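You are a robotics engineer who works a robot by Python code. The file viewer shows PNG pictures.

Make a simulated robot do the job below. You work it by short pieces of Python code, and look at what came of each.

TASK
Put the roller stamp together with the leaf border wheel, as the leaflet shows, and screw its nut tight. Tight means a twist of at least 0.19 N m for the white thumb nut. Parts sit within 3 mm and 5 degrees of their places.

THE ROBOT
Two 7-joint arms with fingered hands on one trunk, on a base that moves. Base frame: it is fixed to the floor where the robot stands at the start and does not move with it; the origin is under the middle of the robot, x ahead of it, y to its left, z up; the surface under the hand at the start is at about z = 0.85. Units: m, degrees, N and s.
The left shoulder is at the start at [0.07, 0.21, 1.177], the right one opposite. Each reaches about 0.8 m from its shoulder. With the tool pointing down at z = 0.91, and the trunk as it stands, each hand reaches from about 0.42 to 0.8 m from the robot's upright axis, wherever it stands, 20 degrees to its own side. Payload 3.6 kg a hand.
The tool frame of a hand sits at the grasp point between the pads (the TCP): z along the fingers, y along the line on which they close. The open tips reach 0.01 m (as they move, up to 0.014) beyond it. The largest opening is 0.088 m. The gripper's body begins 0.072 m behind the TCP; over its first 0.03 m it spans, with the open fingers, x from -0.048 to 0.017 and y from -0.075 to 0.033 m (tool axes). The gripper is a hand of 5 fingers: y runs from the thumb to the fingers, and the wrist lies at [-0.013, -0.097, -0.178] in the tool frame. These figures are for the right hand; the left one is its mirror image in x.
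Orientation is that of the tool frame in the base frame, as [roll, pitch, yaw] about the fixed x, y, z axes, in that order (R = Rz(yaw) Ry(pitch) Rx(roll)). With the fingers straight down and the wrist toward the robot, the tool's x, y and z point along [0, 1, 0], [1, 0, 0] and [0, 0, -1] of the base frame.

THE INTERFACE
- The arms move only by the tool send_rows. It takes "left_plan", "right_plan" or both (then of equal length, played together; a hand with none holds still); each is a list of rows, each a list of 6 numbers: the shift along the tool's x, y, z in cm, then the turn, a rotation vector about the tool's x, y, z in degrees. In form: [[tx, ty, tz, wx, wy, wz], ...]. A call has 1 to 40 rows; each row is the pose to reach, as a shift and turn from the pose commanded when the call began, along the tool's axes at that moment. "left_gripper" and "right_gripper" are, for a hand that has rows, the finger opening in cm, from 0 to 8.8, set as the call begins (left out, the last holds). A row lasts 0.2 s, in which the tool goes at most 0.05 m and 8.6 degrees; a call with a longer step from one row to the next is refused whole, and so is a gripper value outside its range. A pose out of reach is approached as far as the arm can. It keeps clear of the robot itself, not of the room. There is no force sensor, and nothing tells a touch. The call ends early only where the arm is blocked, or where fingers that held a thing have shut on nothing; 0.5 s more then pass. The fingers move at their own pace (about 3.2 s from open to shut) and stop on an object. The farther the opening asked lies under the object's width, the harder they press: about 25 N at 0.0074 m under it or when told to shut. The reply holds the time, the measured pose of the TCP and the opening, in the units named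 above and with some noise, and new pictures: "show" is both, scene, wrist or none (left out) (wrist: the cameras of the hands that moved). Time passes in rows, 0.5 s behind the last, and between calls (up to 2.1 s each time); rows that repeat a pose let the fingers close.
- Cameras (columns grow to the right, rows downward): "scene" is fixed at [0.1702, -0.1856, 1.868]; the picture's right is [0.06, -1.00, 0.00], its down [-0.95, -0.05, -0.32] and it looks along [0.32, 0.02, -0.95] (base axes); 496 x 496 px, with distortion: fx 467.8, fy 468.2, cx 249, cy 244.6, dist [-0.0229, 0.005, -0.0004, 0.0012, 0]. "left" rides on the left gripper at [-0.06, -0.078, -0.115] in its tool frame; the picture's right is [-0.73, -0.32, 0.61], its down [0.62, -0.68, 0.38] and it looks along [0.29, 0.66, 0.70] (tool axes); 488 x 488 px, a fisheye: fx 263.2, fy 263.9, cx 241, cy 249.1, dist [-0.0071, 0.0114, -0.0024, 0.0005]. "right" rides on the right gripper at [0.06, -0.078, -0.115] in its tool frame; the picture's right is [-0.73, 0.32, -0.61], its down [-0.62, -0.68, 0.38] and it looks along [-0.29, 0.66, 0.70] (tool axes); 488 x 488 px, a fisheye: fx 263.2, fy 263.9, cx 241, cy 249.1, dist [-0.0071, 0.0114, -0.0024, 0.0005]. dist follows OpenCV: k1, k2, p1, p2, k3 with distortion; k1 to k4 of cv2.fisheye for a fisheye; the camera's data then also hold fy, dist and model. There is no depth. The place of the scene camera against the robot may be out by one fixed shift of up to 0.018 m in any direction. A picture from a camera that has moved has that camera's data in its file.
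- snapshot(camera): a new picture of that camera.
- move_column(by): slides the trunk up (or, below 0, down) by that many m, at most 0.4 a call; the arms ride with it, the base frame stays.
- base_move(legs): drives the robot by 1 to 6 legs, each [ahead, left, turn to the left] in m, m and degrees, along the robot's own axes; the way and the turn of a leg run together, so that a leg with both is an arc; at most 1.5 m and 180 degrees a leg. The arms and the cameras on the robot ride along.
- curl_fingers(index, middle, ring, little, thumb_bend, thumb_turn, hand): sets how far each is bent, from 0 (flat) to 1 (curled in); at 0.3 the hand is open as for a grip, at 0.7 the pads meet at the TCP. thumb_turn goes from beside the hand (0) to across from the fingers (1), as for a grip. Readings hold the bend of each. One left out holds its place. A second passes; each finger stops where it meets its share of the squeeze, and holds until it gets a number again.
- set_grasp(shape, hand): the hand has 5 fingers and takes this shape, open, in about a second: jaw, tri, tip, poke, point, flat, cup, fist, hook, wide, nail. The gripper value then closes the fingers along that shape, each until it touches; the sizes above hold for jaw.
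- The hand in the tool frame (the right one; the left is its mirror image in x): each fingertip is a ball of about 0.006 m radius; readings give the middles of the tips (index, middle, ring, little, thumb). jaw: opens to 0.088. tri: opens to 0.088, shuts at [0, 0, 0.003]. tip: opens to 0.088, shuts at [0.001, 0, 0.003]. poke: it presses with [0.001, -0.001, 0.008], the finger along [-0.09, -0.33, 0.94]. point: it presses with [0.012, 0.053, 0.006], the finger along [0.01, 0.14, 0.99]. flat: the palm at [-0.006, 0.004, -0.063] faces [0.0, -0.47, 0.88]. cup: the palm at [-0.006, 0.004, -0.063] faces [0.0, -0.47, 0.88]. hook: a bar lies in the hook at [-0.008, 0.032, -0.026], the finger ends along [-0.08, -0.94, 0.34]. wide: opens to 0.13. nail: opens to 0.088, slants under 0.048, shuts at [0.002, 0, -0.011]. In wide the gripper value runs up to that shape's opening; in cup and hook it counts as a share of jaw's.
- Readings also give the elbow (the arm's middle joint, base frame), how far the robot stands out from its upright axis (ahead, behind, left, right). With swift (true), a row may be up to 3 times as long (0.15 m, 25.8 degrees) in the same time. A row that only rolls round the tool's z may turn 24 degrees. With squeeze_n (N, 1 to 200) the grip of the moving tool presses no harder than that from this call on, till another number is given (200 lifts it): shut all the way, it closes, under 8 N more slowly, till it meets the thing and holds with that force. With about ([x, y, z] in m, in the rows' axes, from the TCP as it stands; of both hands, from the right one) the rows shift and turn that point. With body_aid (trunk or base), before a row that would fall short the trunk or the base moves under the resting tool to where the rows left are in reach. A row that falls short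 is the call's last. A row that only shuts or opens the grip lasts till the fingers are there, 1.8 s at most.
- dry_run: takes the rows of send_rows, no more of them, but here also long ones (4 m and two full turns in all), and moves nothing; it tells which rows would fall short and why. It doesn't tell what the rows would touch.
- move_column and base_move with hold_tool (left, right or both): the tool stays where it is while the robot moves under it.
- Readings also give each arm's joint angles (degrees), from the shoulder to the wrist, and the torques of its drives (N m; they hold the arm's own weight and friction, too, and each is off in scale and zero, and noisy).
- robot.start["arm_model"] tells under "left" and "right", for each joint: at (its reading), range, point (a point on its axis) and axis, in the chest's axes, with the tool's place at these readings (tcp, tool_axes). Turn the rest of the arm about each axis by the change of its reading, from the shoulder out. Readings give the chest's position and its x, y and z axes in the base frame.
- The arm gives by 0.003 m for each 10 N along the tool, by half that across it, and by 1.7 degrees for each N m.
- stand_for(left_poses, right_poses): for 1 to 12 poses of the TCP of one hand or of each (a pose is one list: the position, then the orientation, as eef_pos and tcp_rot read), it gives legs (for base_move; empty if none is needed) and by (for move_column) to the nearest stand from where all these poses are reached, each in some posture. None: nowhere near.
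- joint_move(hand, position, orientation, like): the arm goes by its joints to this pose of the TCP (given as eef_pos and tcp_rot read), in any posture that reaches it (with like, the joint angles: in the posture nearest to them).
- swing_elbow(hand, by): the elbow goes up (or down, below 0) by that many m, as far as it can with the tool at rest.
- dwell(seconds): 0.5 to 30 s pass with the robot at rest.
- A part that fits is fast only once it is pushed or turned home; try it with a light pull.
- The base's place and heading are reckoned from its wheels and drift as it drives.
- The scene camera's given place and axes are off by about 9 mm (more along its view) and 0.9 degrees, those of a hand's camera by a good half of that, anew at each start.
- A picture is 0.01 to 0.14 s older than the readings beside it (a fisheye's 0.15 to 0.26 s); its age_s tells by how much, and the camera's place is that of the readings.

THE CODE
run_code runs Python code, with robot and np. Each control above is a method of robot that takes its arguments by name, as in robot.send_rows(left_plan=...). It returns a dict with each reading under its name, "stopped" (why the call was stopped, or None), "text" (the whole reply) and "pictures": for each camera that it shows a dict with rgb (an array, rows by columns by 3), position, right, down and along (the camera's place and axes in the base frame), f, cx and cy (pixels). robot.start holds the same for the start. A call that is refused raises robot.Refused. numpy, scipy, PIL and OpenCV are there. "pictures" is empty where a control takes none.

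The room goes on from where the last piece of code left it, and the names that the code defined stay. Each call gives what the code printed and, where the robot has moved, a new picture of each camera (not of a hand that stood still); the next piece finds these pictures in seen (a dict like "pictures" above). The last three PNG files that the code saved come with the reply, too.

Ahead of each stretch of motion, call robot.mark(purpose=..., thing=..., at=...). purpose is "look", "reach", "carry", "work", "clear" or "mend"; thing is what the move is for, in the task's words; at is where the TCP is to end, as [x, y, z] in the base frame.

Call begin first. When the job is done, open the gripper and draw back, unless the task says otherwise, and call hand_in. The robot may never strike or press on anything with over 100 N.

Request:
begin()

```text
The code runs in /workdir/runs/start0.
time: 0.0
left_eef_pos: [0.5484, 0.1514, 1.0806]
left_tcp_rot: [-179.9, 0.0, 90.1]
left_width: 0.0877
left_shape: jaw
left_bend: [0.3, 0.3, 0.3, 0.3, 0.3, 0.97]
left_fingertips: [[-0.0048, 0.0489, 0.0026], [0.01, 0.05, 0.0037], [0.023, 0.05, 0.0], [0.0359, 0.0481, -0.0163], [-0.0002, -0.0503, 0.0007]]
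left_joint angles: [100.2, 46.4, -87.2, 110.2, 66.7, -80.9, 65.3]
left_joint torques: [17.85, -0.2, 5.31, -1.82, -0.61, 0.47, -0.03]
left_elbow: [0.2996, 0.412, 1.2198]
right_eef_pos: [0.4785, -0.2678, 1.1613]
right_tcp_rot: [-179.9, 0.0, 90.0]
right_width: 0.0875
right_shape: jaw
right_bend: [0.3, 0.3, 0.3, 0.3, 0.3, 0.97]
right_fingertips: [[0.0045, 0.0496, 0.0025], [-0.0093, 0.0506, 0.0033], [-0.0225, 0.0502, -0.0006], [-0.0362, 0.0482, -0.0161], [0.0, -0.0504, 0.0009]]
right_joint angles: [-12.5, 127.2, 27.4, 118.7, 99.4, -55.0, 49.8]
right_joint torques: [7.56, 6.72, 5.18, -3.45, -0.29, 0.36, 0.06]
right_elbow: [0.1392, -0.4471, 1.3666]
trunk travel left (down, up): [-0.712, 0.228]
robot x, y, heading: [-0.0005, -0.0043, 0.1]
stands out: [0.612, 0.267, 0.476, 0.526]
chest position: [0.0034, -0.0007, 1.1762]
chest axes: [[1.0, 0.0, -0.0025], [0.0, 1.0, 0.0003], [0.0025, -0.0003, 1.0]]
at 0 s; pictures: scene, right, left
```

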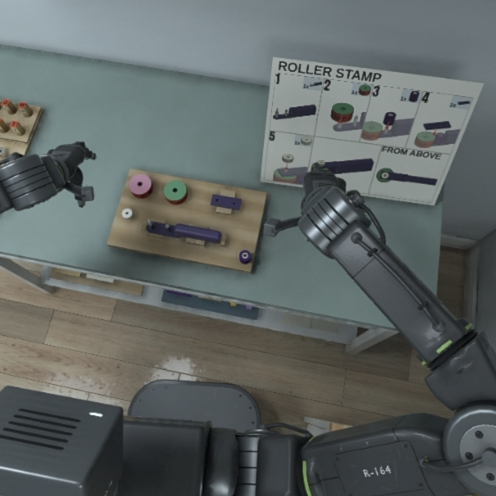

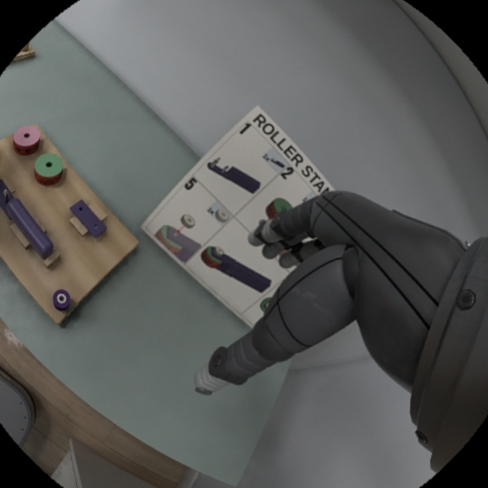

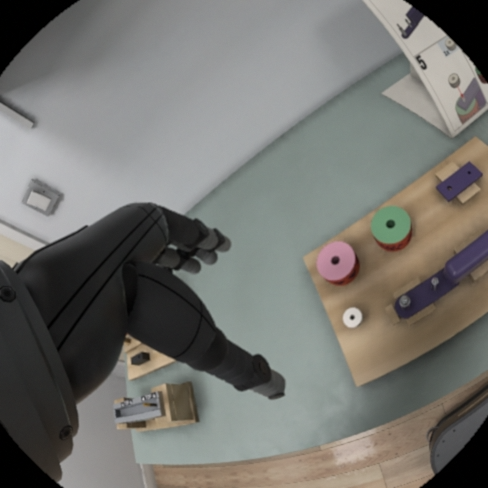

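```python
import cv2, os
from PIL import Image
print(robot.start.keys())
P=robot.start['pictures']
for k,v in P.items():
    print(k,{a:b for a,b in v.items() if a!='rgb'})
def crop(p,box,s,name):
    im=p['rgb'] if isinstance(p,dict) else p
    x0,y0,x1,y1=box
    c=cv2.resize(np.ascontiguousarray(im[y0:y1,x0:x1]),None,fx=s,fy=s,interpolation=cv2.INTER_CUBIC)
    Image.fromarray(c.astype(np.uint8)).save(name)
crop(P['scene'],(250,45,496,215),5,'a.png')
crop(P['scene'],(95,155,280,285),6,'b.png')
crop(P['right'],(130,95,350,335),5,'c.png')
print(robot.start['arm_model'])
print(os.listdir('.'))
```

```text
dict_keys(['stopped', 'text', 'time', 'left_eef_pos', 'left_tcp_rot', 'left_width', 'left_shape', 'left_bend', 'left_fingertips', 'left_joint angles', 'left_joint torques', 'left_elbow', 'right_eef_pos', 'right_tcp_rot', 'right_width', 'right_shape', 'right_bend', 'right_fingertips', 'right_joint angles', 'right_joint torques', 'right_elbow', 'trunk travel left (down, up)', 'robot x, y, heading', 'stands out', 'chest position', 'chest axes', 'pictures', 'arm_model'])
scene {'position': array([ 0.1702, -0.1856,  1.868 ]), 'right': array([ 0.0575, -0.9983,  0.    ]), 'down': array([-0.9454, -0.0544, -0.3213]), 'along': array([ 0.3207,  0.0185, -0.947 ]), 'f': 467.8, 'cx': 249.0, 'cy': 244.6, 'fy': 468.2, 'dist': array([-0.0229,  0.005 , -0.0004,  0.0012,  0.    ]), 'model': 'radial', 'age_s': 0.017}
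right {'position': array([ 0.3998, -0.2083,  1.2766]), 'right': array([ 0.3236, -0.7264,  0.6063]), 'down': array([-0.6817, -0.6234, -0.3831]), 'along': array([ 0.6562, -0.2894, -0.6969]), 'f': 263.2, 'cx': 241.0, 'cy': 249.1, 'fy': 263.9, 'dist': array([-0.0071,  0.0114, -0.0024,  0.0005]), 'model': 'fisheye', 'age_s': 0.256}
left {'position': array([0.4699, 0.0924, 1.1958]), 'right': array([-0.3211, -0.7268, -0.6072]), 'down': array([-0.6833,  0.6217, -0.3827]), 'along': array([ 0.6557,  0.292 , -0.6962]), 'f': 263.2, 'cx': 241.0, 'cy': 249.1, 'fy': 263.9, 'dist': array([-0.0071,  0.0114, -0.0024,  0.0005]), 'model': 'fisheye', 'age_s': 0.228}
{'left': {'at': [100.23, 46.35, -87.23, 110.21, 66.7, -80.94, 65.33], 'range': [[-66.0, 170.0], [-23.0, 147.0], [-147.0, 147.0], [2.0, 144.0], [-164.0, 164.0], [-81.0, 81.0], [-172.0, 172.0]], 'point': [[0.067, 0.1427, 0.0003], [0.067, 0.2107, 0.0002], [0.1295, 0.2773, 0.0117], [0.2958, 0.4126, 0.0435], [0.3609, 0.3418, 0.0602], [0.445, 0.1642, 0.0848], [0.4782, 0.1642, 0.041]], 'axis': [[0.0, -1.0, 0.0003], [-0.1801, 0.0003, 0.9836], [-0.679, -0.7236, -0.1241], [0.2142, -0.0336, -0.9762], [-0.4244, 0.8969, -0.124], [-0.7232, -0.4182, -0.5496], [-0.6048, -0.0005, 0.7964]], 'slides': [False, False, False, False, False, False, False], 'tcp': [0.5425, 0.1517, -0.0927], 'tool_axes': [[-0.0011, 1.0, -0.0002], [1.0, 0.0011, 0.0038], [0.0038, -0.0002, -1.0]]}, 'right': {'at': [-12.54, 127.21, 27.43, 118.68, 99.41, -55.05, 49.79], 'range': [[-66.0, 170.0], [-23.0, 147.0], [-147.0, 147.0], [2.0, 144.0], [-164.0, 164.0], [-81.0, 81.0], [-172.0, 172.0]], 'point': [[0.067, -0.142, 0.0004], [0.067, -0.2099, 0.0004], [0.079, -0.2832, 0.0548], [0.1344, -0.4461, 0.1865], [0.2224, -0.4041, 0.1912], [0.3744, -0.28, 0.1642], [0.4076, -0.28, 0.1204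]], 'axis': [[0.0, -1.0, 0.0003], [-0.9767, 0.0001, 0.2147], [0.1298, -0.7963, 0.5909], [-0.2981, 0.537, 0.7892], [0.7673, 0.6266, -0.1364], [0.6088, -0.6451, 0.4618], [0.6046, 0.0004, -0.7965]], 'slides': [False, False, False, False, False, False, False], 'tcp': [0.4719, -0.2674, -0.0133], 'tool_axes': [[-0.0008, 1.0, -0.0001], [1.0, 0.0008, 0.0035], [0.0035, -0.0001, -1.0]]}}
['now.json', '.link', '.new', 'a.png', '.mark', 'c.png', '.shown', 'printed.txt', 'pics', 'b.png']
at 0 s; pictures: a.png, b.png, c.png
```

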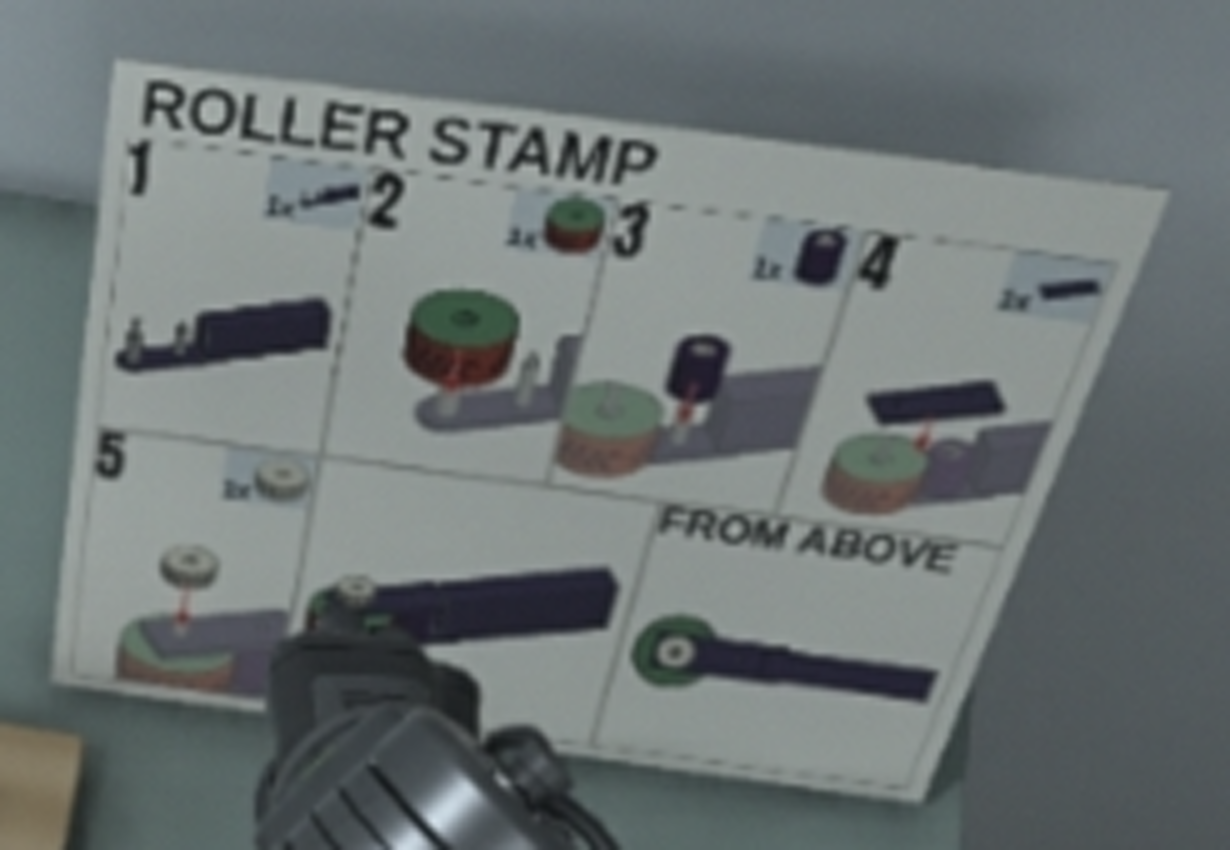

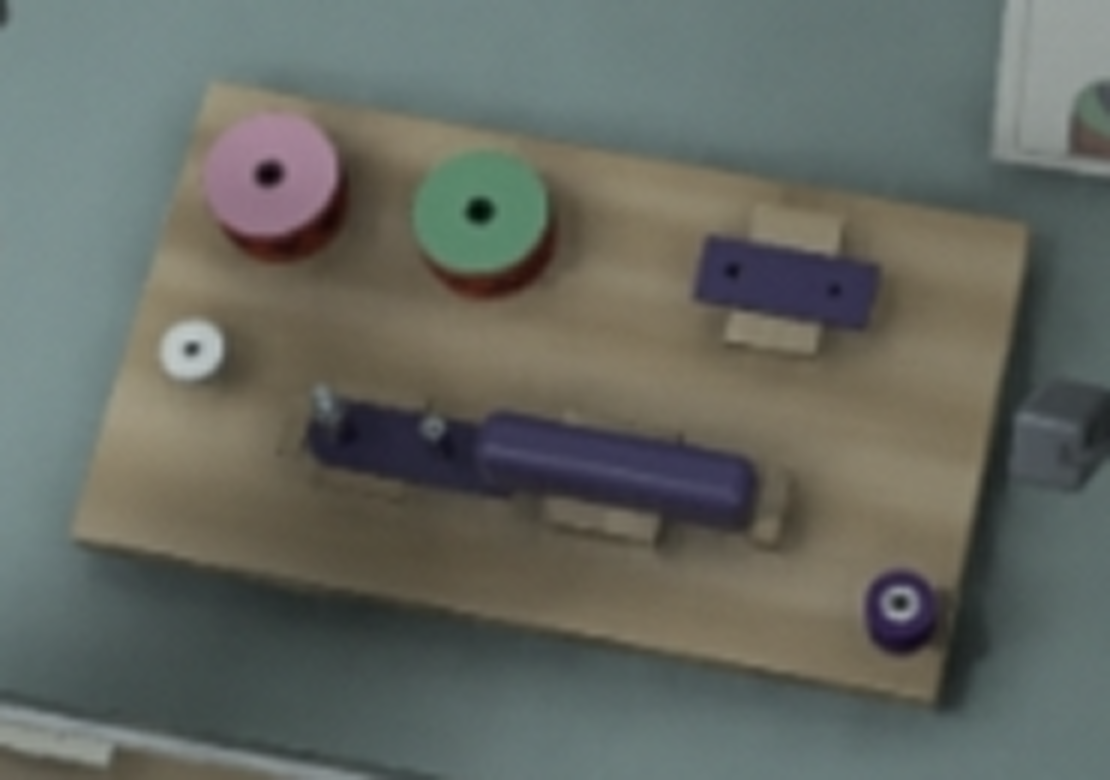

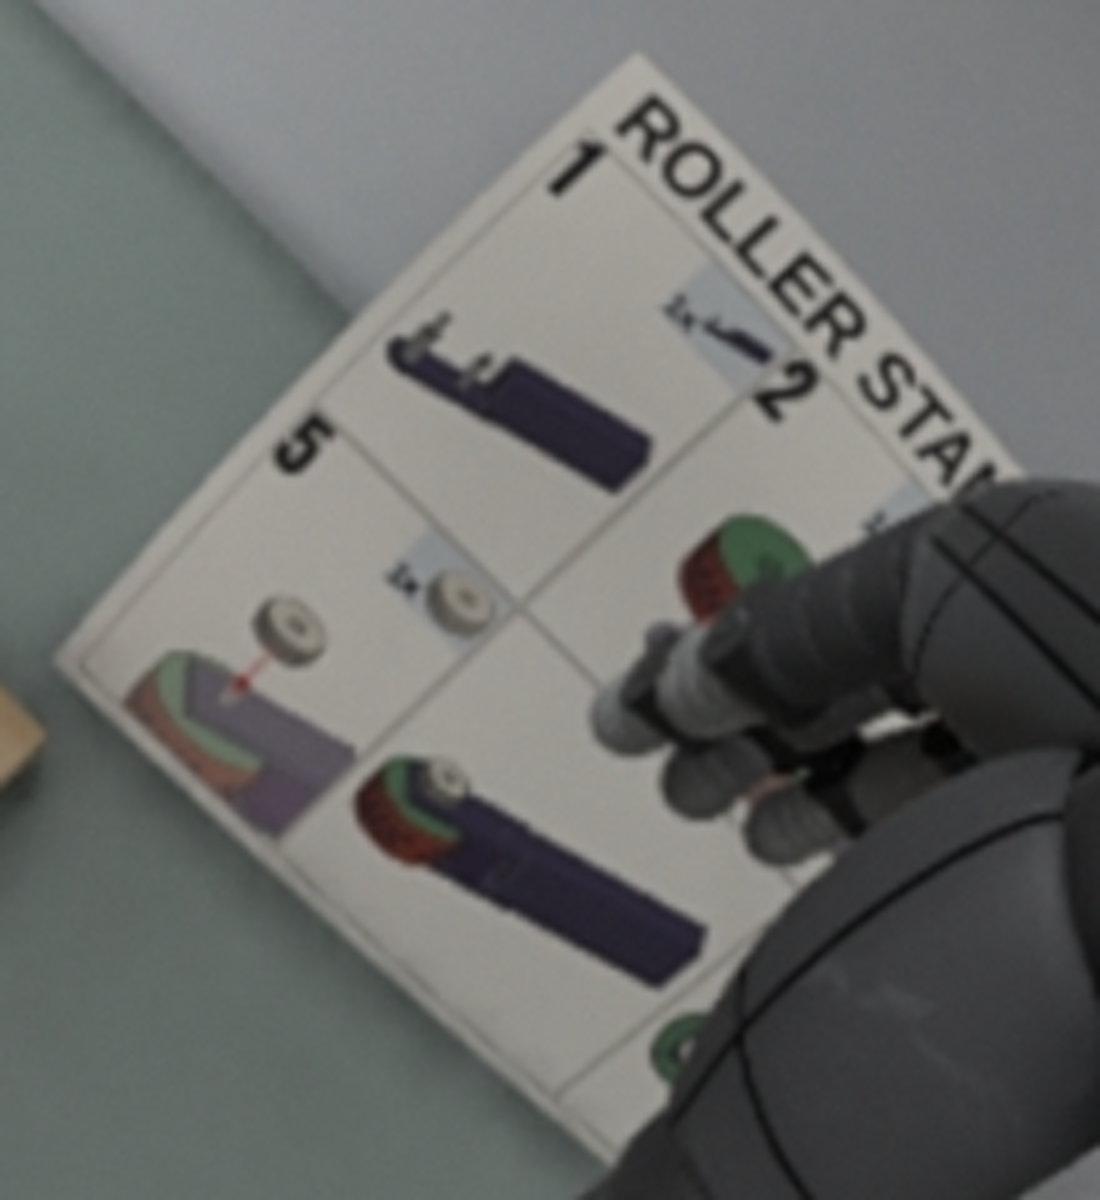

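```python
import time
from scipy.spatial.transform import Rotation as Rot
from scipy.optimize import least_squares
def avg(cam,n=8):
    ims=[];ps=[]
    for i in range(n):
        r=robot.snapshot(camera=cam); p=r['pictures'][cam]; ims.append(p['rgb'].astype(np.float32)); ps.append(p)
    q=dict(ps[-1]); q['rgb']=np.mean(ims,0)
    for k in ('position','right','down','along'): q[k]=np.mean([p[k] for p in ps],0)
    q['r']=r
    q['sd']=np.std(ims,0).mean()
    q['psd']=np.std([p['position'] for p in ps],0)
    return q
def crop(p,box,s,name,gain=1.0,grid=True,gam=1.0,pts=None,lines=None):
    im=p['rgb'] if isinstance(p,dict) else p
    x0,y0,x1,y1=box
    c=cv2.resize(np.ascontiguousarray(im[y0:y1,x0:x1]).astype(np.float32),None,fx=s,fy=s,interpolation=cv2.INTER_CUBIC)
    c=(255*np.clip(c*gain/255,0,1)**gam).astype(np.uint8).copy()
    if grid:
        for x in range((x0+9)//10*10,x1,10):
            X=int((x-x0+.5)*s); cv2.line(c,(X,0),(X,8),(255,255,0),1); cv2.putText(c,str(x),(X-12,20),0,0.4,(255,255,0),1)
        for y in range((y0+9)//10*10,y1,10):
            Y=int((y-y0+.5)*s); cv2.line(c,(0,Y),(8,Y),(255,255,0),1); cv2.putText(c,str(y),(10,Y+4),0,0.4,(255,255,0),1)
    if pts is not None:
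        for u,v in pts:
            cv2.drawMarker(c,(int((u-x0+.5)*s),int((v-y0+.5)*s)),(255,0,0),cv2.MARKER_CROSS,10,1)
    if lines is not None:
        for L in lines:
            L=np.array(L); Q=np.c_[(L[:,0]-x0+.5)*s,(L[:,1]-y0+.5)*s].astype(np.int32)
            cv2.polylines(c,[Q],False,(0,255,255),1)
    if name: Image.fromarray(c).save(name)
    return c
t=time.time()
S0=avg('scene',12);L0=avg('left',12);R0=avg('right',12)
print(time.time()-t,S0['sd'],L0['sd'],R0['sd'],L0['psd'],R0['r']['text'])
crop(S0,(100,160,275,280),7,'a.png',1.3)
crop(L0,(295,130,488,345),6,'b.png',1.1)
crop(R0,(0,115,150,330),6,'c.png',1.5)
```

```text
11.611604928970337 0.7165706 5.4456935 5.40372 [0.00000000e+00 2.77555756e-17 0.00000000e+00] taken
at 0 s; pictures: a.png, b.png, c.png
```

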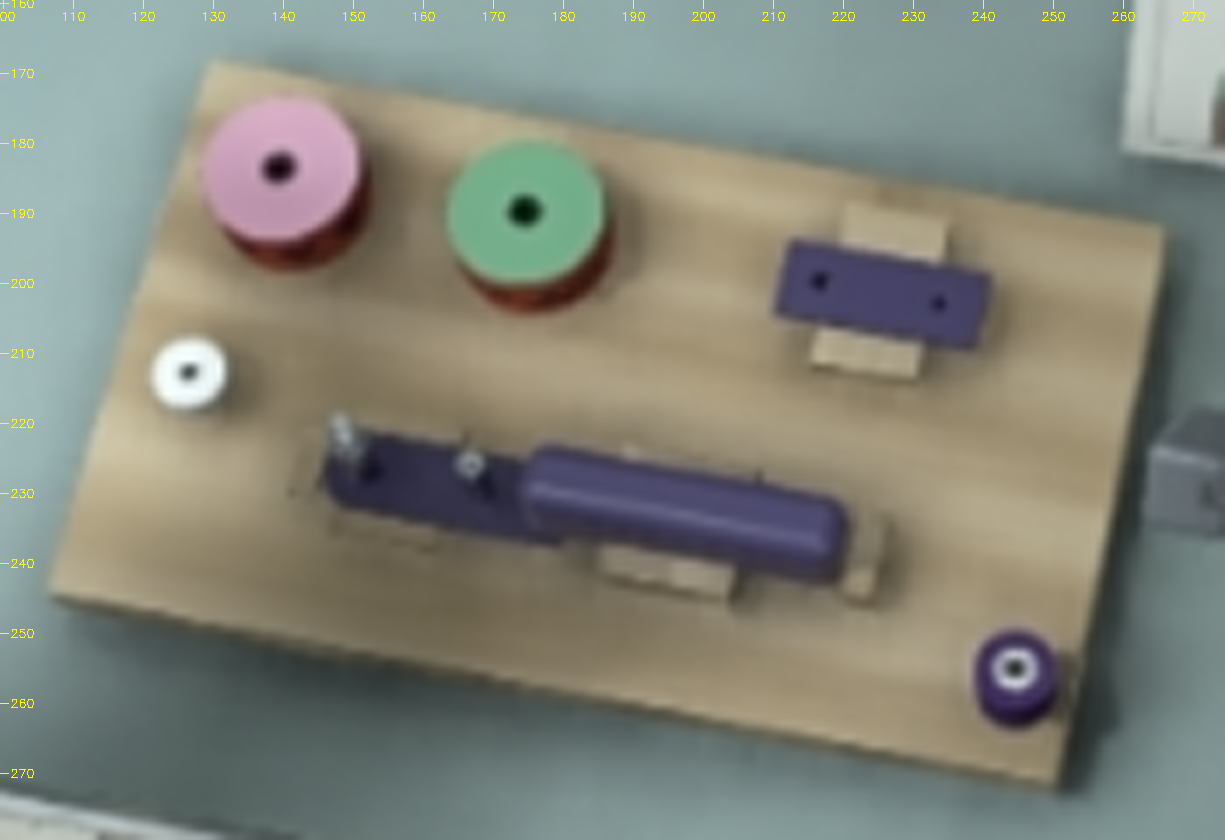

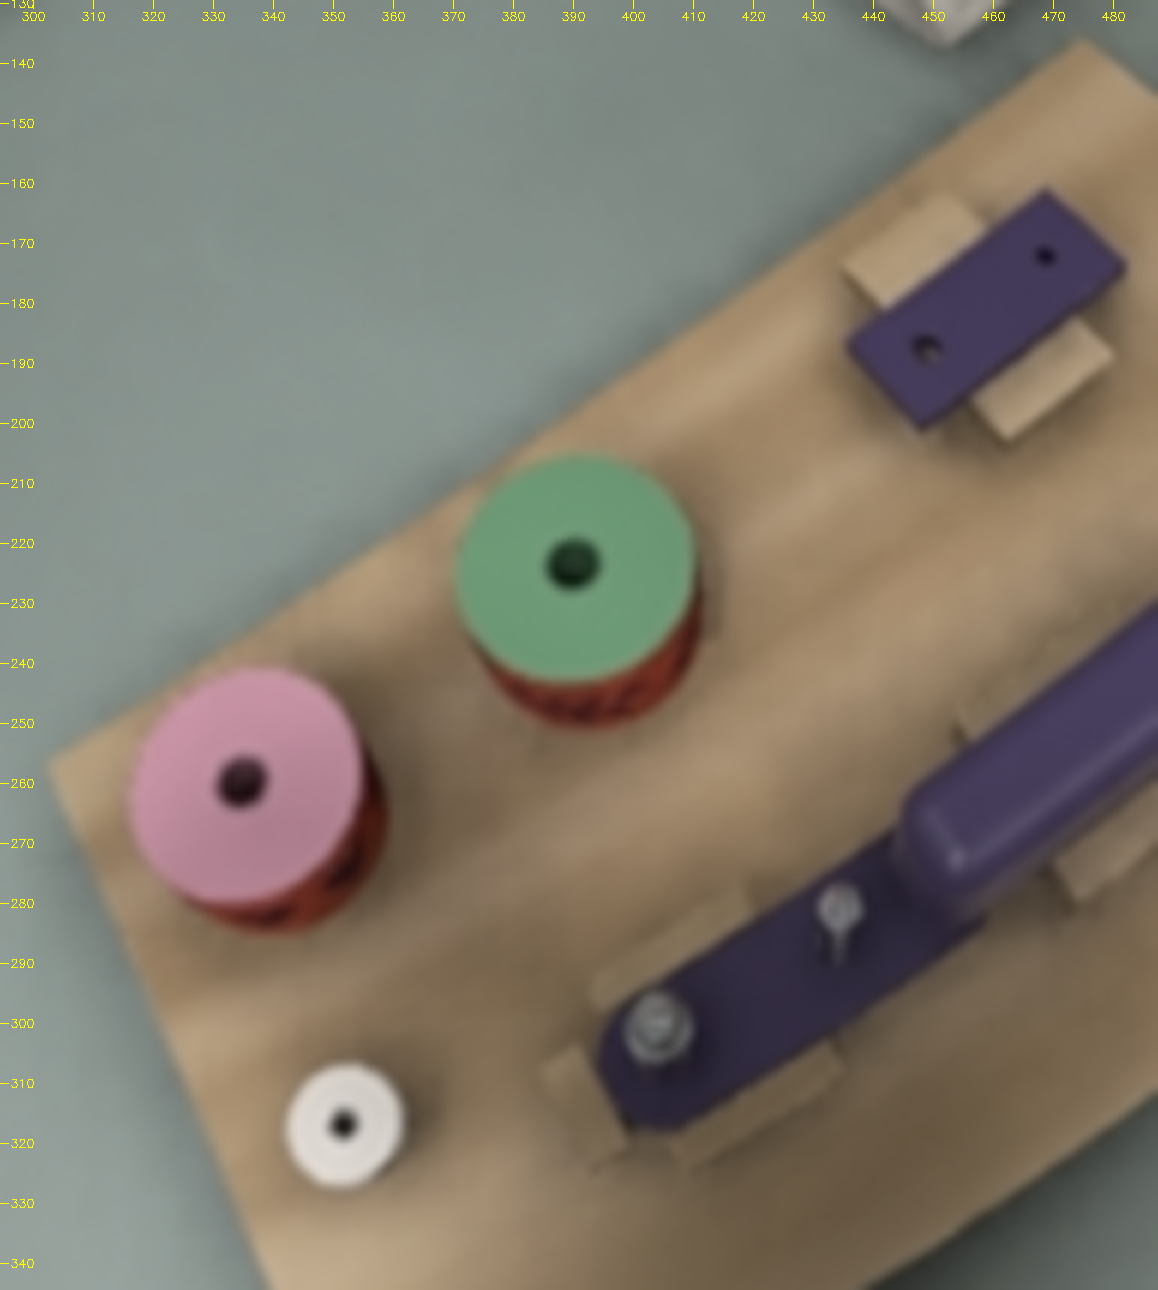

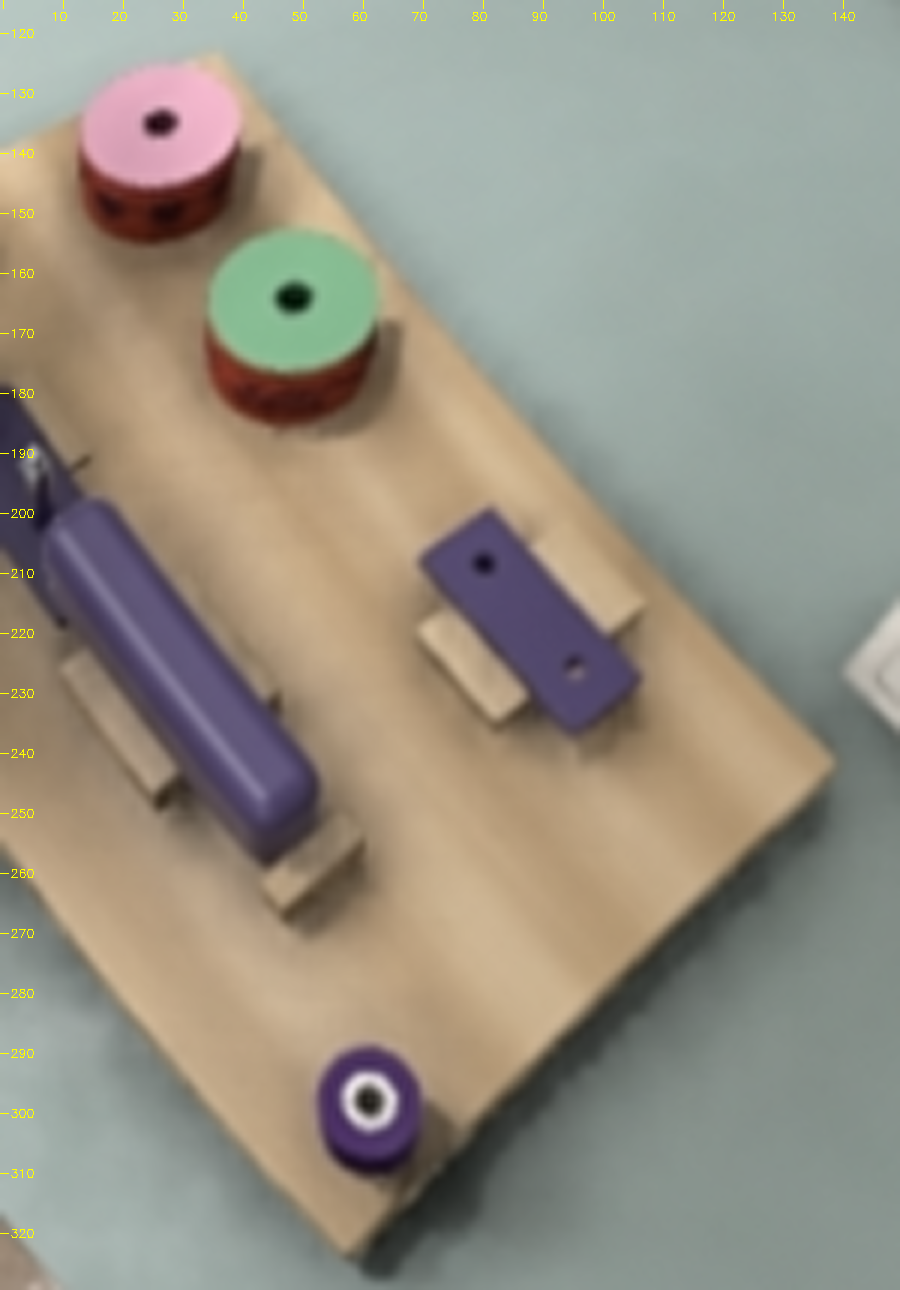

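```python
def camR(p):
    M=np.array([p['right'],p['down'],p['along']]).T
    U,_,Vt=np.linalg.svd(M); return U@Vt
CAL={'scene':np.zeros(6),'left':np.zeros(6),'right':np.zeros(6)}
S0['cam']='scene';L0['cam']='left';R0['cam']='right'
def pose(p,cal=None):
    c=(CAL if cal is None else cal)[p['cam']]
    R=camR(p); 
    d=p.get('d',np.zeros(6))
    return p['position']+R@c[:3]+d[:3], Rot.from_rotvec(d[3:]).as_matrix()@R@Rot.from_rotvec(c[3:]).as_matrix()
def projc(p,Xc):
    Xc=np.atleast_2d(Xc); k=p['dist']
    if p['model']=='fisheye':
        r=np.hypot(Xc[:,0],Xc[:,1])+1e-12; th=np.arctan2(r,Xc[:,2])
        td=th*(1+k[0]*th**2+k[1]*th**4+k[2]*th**6+k[3]*th**8)
        x=td*Xc[:,0]/r;y=td*Xc[:,1]/r
    else:
        a=Xc[:,0]/Xc[:,2];b=Xc[:,1]/Xc[:,2];r2=a*a+b*b
        g=1+k[0]*r2+k[1]*r2**2+k[4]*r2**3
        x=a*g+2*k[2]*a*b+k[3]*(r2+2*a*a);y=b*g+k[2]*(r2+2*b*b)+2*k[3]*a*b
    return np.c_[p['f']*x+p['cx'],p['fy']*y+p['cy']]
def proj(p,X,cal=None):
    o,R=pose(p,cal); return projc(p,(np.atleast_2d(X)-o)@R)
def rayc(p,uv):
    uv=np.atleast_2d(np.array(uv,float))
    K=np.array([[p['f'],0,p['cx']],[0,p['fy'],p['cy']],[0,0,1.]])
    if p['model']=='fisheye':
        x=(uv[:,0]-p['cx'])/p['f'];y=(uv[:,1]-p['cy'])/p['fy'];td=np.hypot(x,y)+1e-12;th=td.copy();k=p['dist']
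        for i in range(20): th=td/(1+k[0]*th**2+k[1]*th**4+k[2]*th**6+k[3]*th**8)
        return np.c_[np.sin(th)*x/td,np.sin(th)*y/td,np.cos(th)]
    n=cv2.undistortPoints(uv.reshape(-1,1,2),K,np.array(p['dist'])).reshape(-1,2)
    d=np.c_[n,np.ones(len(n))];return d/np.linalg.norm(d,axis=1,keepdims=True)
def ray(p,uv):
    o,R=pose(p);return o,(rayc(p,uv)@R.T)
def onz(p,uv,z):
    o,d=ray(p,uv);X=o+d*((z-o[2])/d[:,2:3]);return X[0] if len(X)==1 else X
def tri(obs):
    A=np.zeros((3,3));b=np.zeros(3)
    for p,uv in obs:
        o,d=ray(p,uv);d=d[0];M=np.eye(3)-np.outer(d,d);A+=M;b+=M@o
    X=np.linalg.solve(A,b)
    return X,[np.round(proj(p,X)[0]-uv,1).tolist() for p,uv in obs]
def blob(p,uv,r,dark=True):
    im=p['rgb'].mean(2);u,v=uv
    for it in range(5):
        Y,X=np.mgrid[0:im.shape[0],0:im.shape[1]];D=np.hypot(X-u,Y-v)
        bg=np.median(im[(D>r)&(D<r+1.5)]);w=(bg-im) if dark else (im-bg)
        w=np.where(D<=r,w,0);w=np.clip(w-0.25*w.max(),0,0.45*w.max())
        u=(w*X).sum()/w.sum();v=(w*Y).sum()/w.sum()
    return np.array([u,v])
np.set_printoptions(precision=4,suppress=True,linewidth=160)
OBS={
'pink':[(S0,blob(S0,(139.4,183.4),4)),(L0,blob(L0,(334.8,259.8),7)),(R0,blob(R0,(26.2,135),4.5))],
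'green':[(S0,blob(S0,(174.4,189.7),4)),(L0,blob(L0,(390,223.4),7)),(R0,blob(R0,(48.4,164.1),4.5))],
'nut':[(S0,blob(S0,(126.5,212.7),2.5)),(L0,blob(L0,(351.8,316.9),4))],
'h1':[(S0,blob(S0,(216.6,199.6),2.5)),(L0,(449.0,187.6)),(R0,blob(R0,(80.2,208.4),3))],
'h2':[(S0,blob(S0,(233.6,202.8),2.5)),(L0,blob(L0,(468.8,172.1),3)),(R0,(95.2,225.7))],
'ink':[(S0,(244.6,255.0)),(R0,(61.1,298.0))],
'cFL':[(S0,(129.8,168.0)),(L0,(302.4,257)),(R0,(36,123))],
'cFR':[(S0,(266,192.3)),(L0,(474.8,135.8)),(R0,(138.8,241.8))],
'cNR':[(S0,(250.8,271.5)),(R0,(58.2,324.5))],
'p1':[(S0,(212.4,193.5)),(L0,(435.2,187)),(R0,(81.3,198.8))],
'p2':[(S0,(241.3,198.6)),(L0,(468.8,160.6)),(R0,(106.4,227.6))],
}
for k,o in OBS.items():
    print(k,[np.round(uv,1).tolist() for _,uv in o],*tri(o), tri(o[1:])[0] if len(o)==3 else '')
crop(S0,(265,70,385,185),10,'a.png',1.5)
crop(S0,(355,80,480,195),10,'b.png',1.5)
crop(R0,(150,140,300,300),8,'c.png',1.5)
```

```text
pink [[139.4, 183.6], [334.9, 260.1], [26.2, 135.1]] [0.6357 0.1037 0.8865] [[-3.2, 0.5], [2.9, -1.7], [1.8, 0.3]] [0.6358 0.1083 0.885 ]
green [[174.5, 189.6], [390.0, 223.7], [48.5, 164.2]] [0.6256 0.0187 0.8852] [[-2.4, 0.5], [1.5, -0.8], [2.0, 0.5]] [0.6242 0.0215 0.8865]
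nut [[126.5, 212.7], [351.9, 317.0]] [0.5802 0.1346 0.8329] [[-1.1, 1.6], [-0.2, -3.3]] 
h1 [[216.6, 199.6], [449.0, 187.6], [80.2, 208.5]] [ 0.6114 -0.0821  0.8729] [[-1.2, 0.6], [0.5, 0.0], [1.7, -0.0]] [ 0.6099 -0.0804  0.8744]
h2 [[233.6, 202.9], [468.8, 172.2], [95.2, 225.7]] [ 0.6057 -0.1227  0.8733] [[-0.9, 0.4], [0.6, 0.4], [1.5, -0.3]] [ 0.6046 -0.1213  0.8745]
ink [[244.6, 255.0], [61.1, 298.0]] [ 0.4651 -0.1602  0.9248] [[0.4, 0.4], [-0.2, -1.0]] 
cFL [[129.8, 168.0], [302.4, 257.0], [36, 123]] [0.6888 0.1412 0.8596] [[-3.4, 0.3], [3.3, -1.7], [1.5, 0.1]] [0.6908 0.1474 0.8559]
cFR [[266.0, 192.3], [474.8, 135.8], [138.8, 241.8]] [ 0.6441 -0.1976  0.8605] [[-0.4, -0.1], [0.9, 1.0], [1.1, -0.5]] [ 0.6437 -0.1967  0.8615]
cNR [[250.8, 271.5], [58.2, 324.5]] [ 0.4376 -0.1749  0.8985] [[0.4, 0.2], [-0.4, -0.6]] 
p1 [[212.4, 193.5], [435.2, 187.0], [81.3, 198.8]] [ 0.6276 -0.07    0.8708] [[-1.5, 0.4], [0.6, -0.1], [1.7, 0.3]] [ 0.626  -0.0679  0.8727]
p2 [[241.3, 198.6], [468.8, 160.6], [106.4, 227.6]] [ 0.6177 -0.1396  0.8729] [[-1.0, 0.4], [0.7, 0.7], [1.8, -0.3]] [ 0.6163 -0.1379  0.8745]
at 0 s; pictures: a.png, b.png, c.png
```

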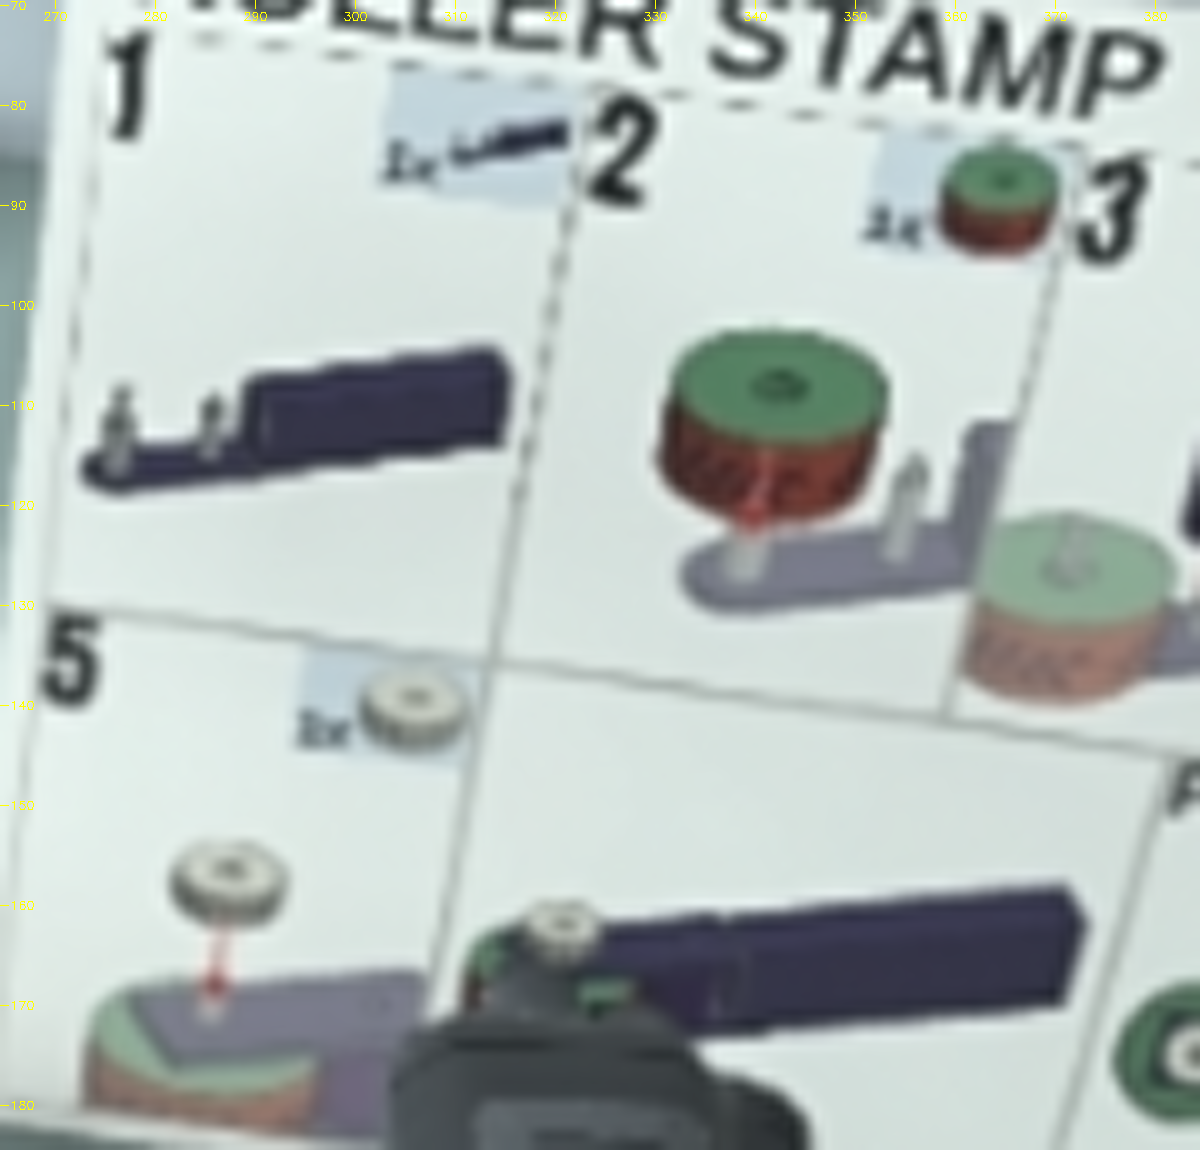

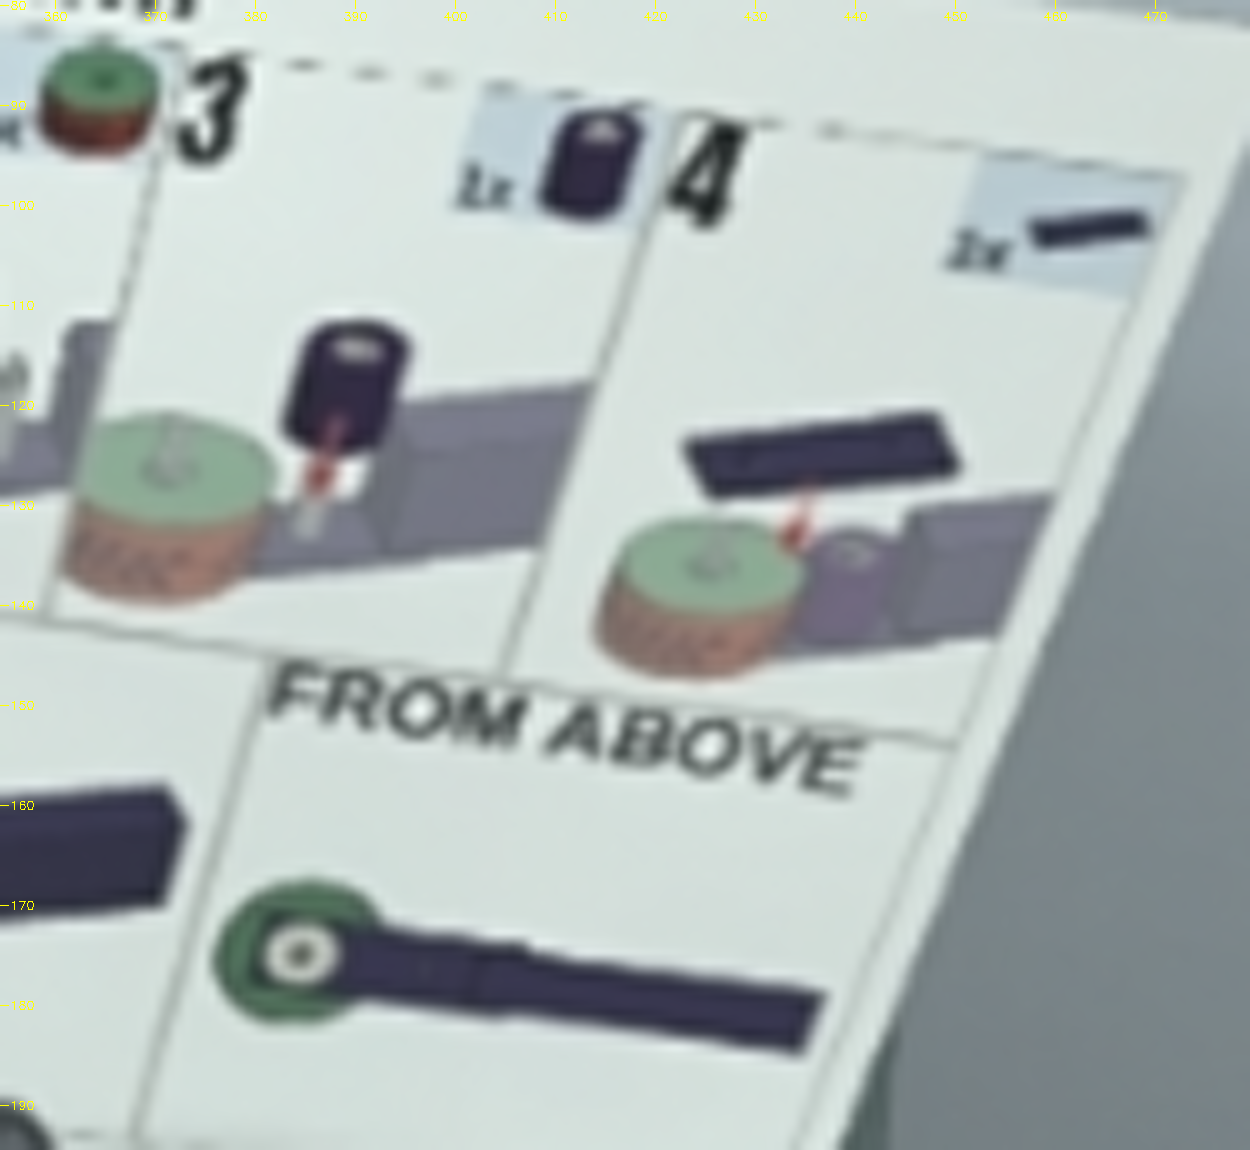

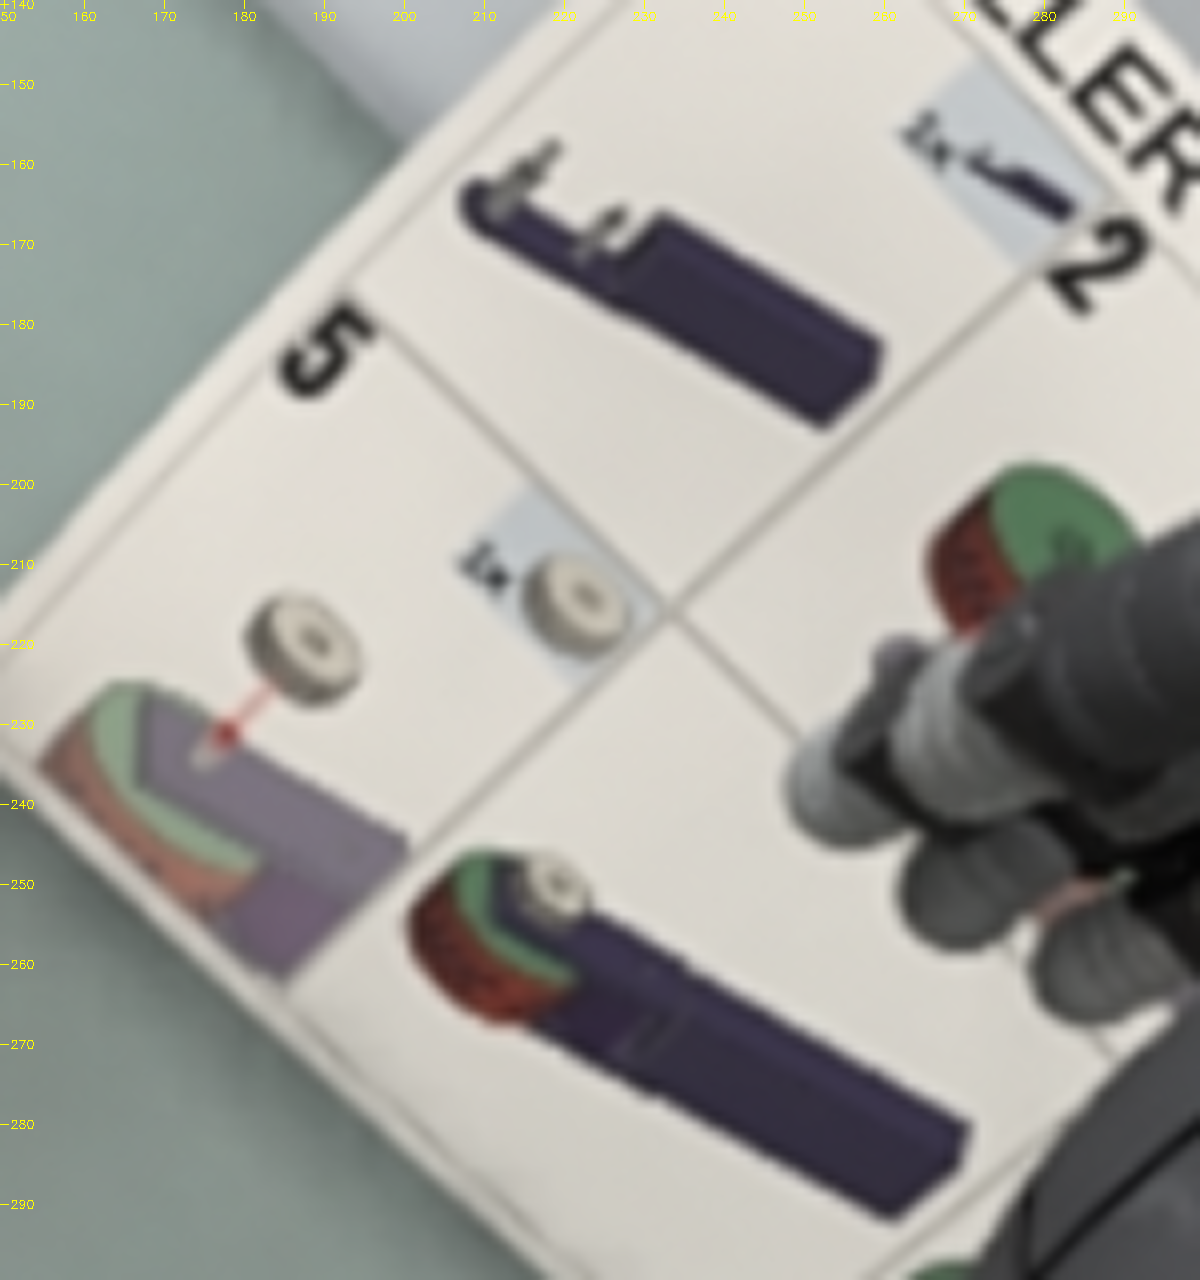

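```python
st=robot.start
def TR(r,h): return np.array(r[h+'_eef_pos']),Rot.from_euler('xyz',r[h+'_tcp_rot'],degrees=True).as_matrix()
def ballout(p,C,rad):
    o,R=pose(p);d=C-o;D=np.linalg.norm(d);d/=D
    a=np.cross(d,[0,0,1.]);a/=np.linalg.norm(a);b=np.cross(d,a);t=np.linspace(0,2*np.pi,50)
    rr=D*np.tan(np.arcsin(rad/D))
    return proj(p,C+rr*(np.outer(np.cos(t),a)+np.outer(np.sin(t),b)))
def tips(r,h):
    t,R=TR(r,h);return t+np.array(r[h+'_fingertips'])@R.T
for h,p in (('left',L0),('right',R0)):
    t,R=TR(st,h);print(R.T@(p['position']-t),(R.T@camR(p)).T)
crop(L0,(140,200,300,410),6,'a.png',1.5,gam=.8,lines=[ballout(L0,c,.006) for c in tips(st,'left')])
crop(R0,(180,200,340,410),6,'b.png',1.5,gam=.8,lines=[ballout(R0,c,.006) for c in tips(st,'right')])
crop(S0,(30,125,120,220),10,'c.png',1.5,gam=.8,lines=[ballout(S0,c,.006) for c in tips(st,'left')],pts=proj(S0,L0['position']))
```

```text
[-0.0589 -0.0788 -0.1151] [[-0.7262 -0.3213  0.6078]
 [ 0.6229 -0.6816  0.384 ]
 [ 0.2909  0.6574  0.6951]]
[ 0.0595 -0.0789 -0.1152] [[-0.7264  0.3225 -0.6069]
 [-0.6234 -0.681   0.3842]
 [-0.2894  0.6574  0.6957]]
at 0 s; pictures: a.png, b.png, c.png
```

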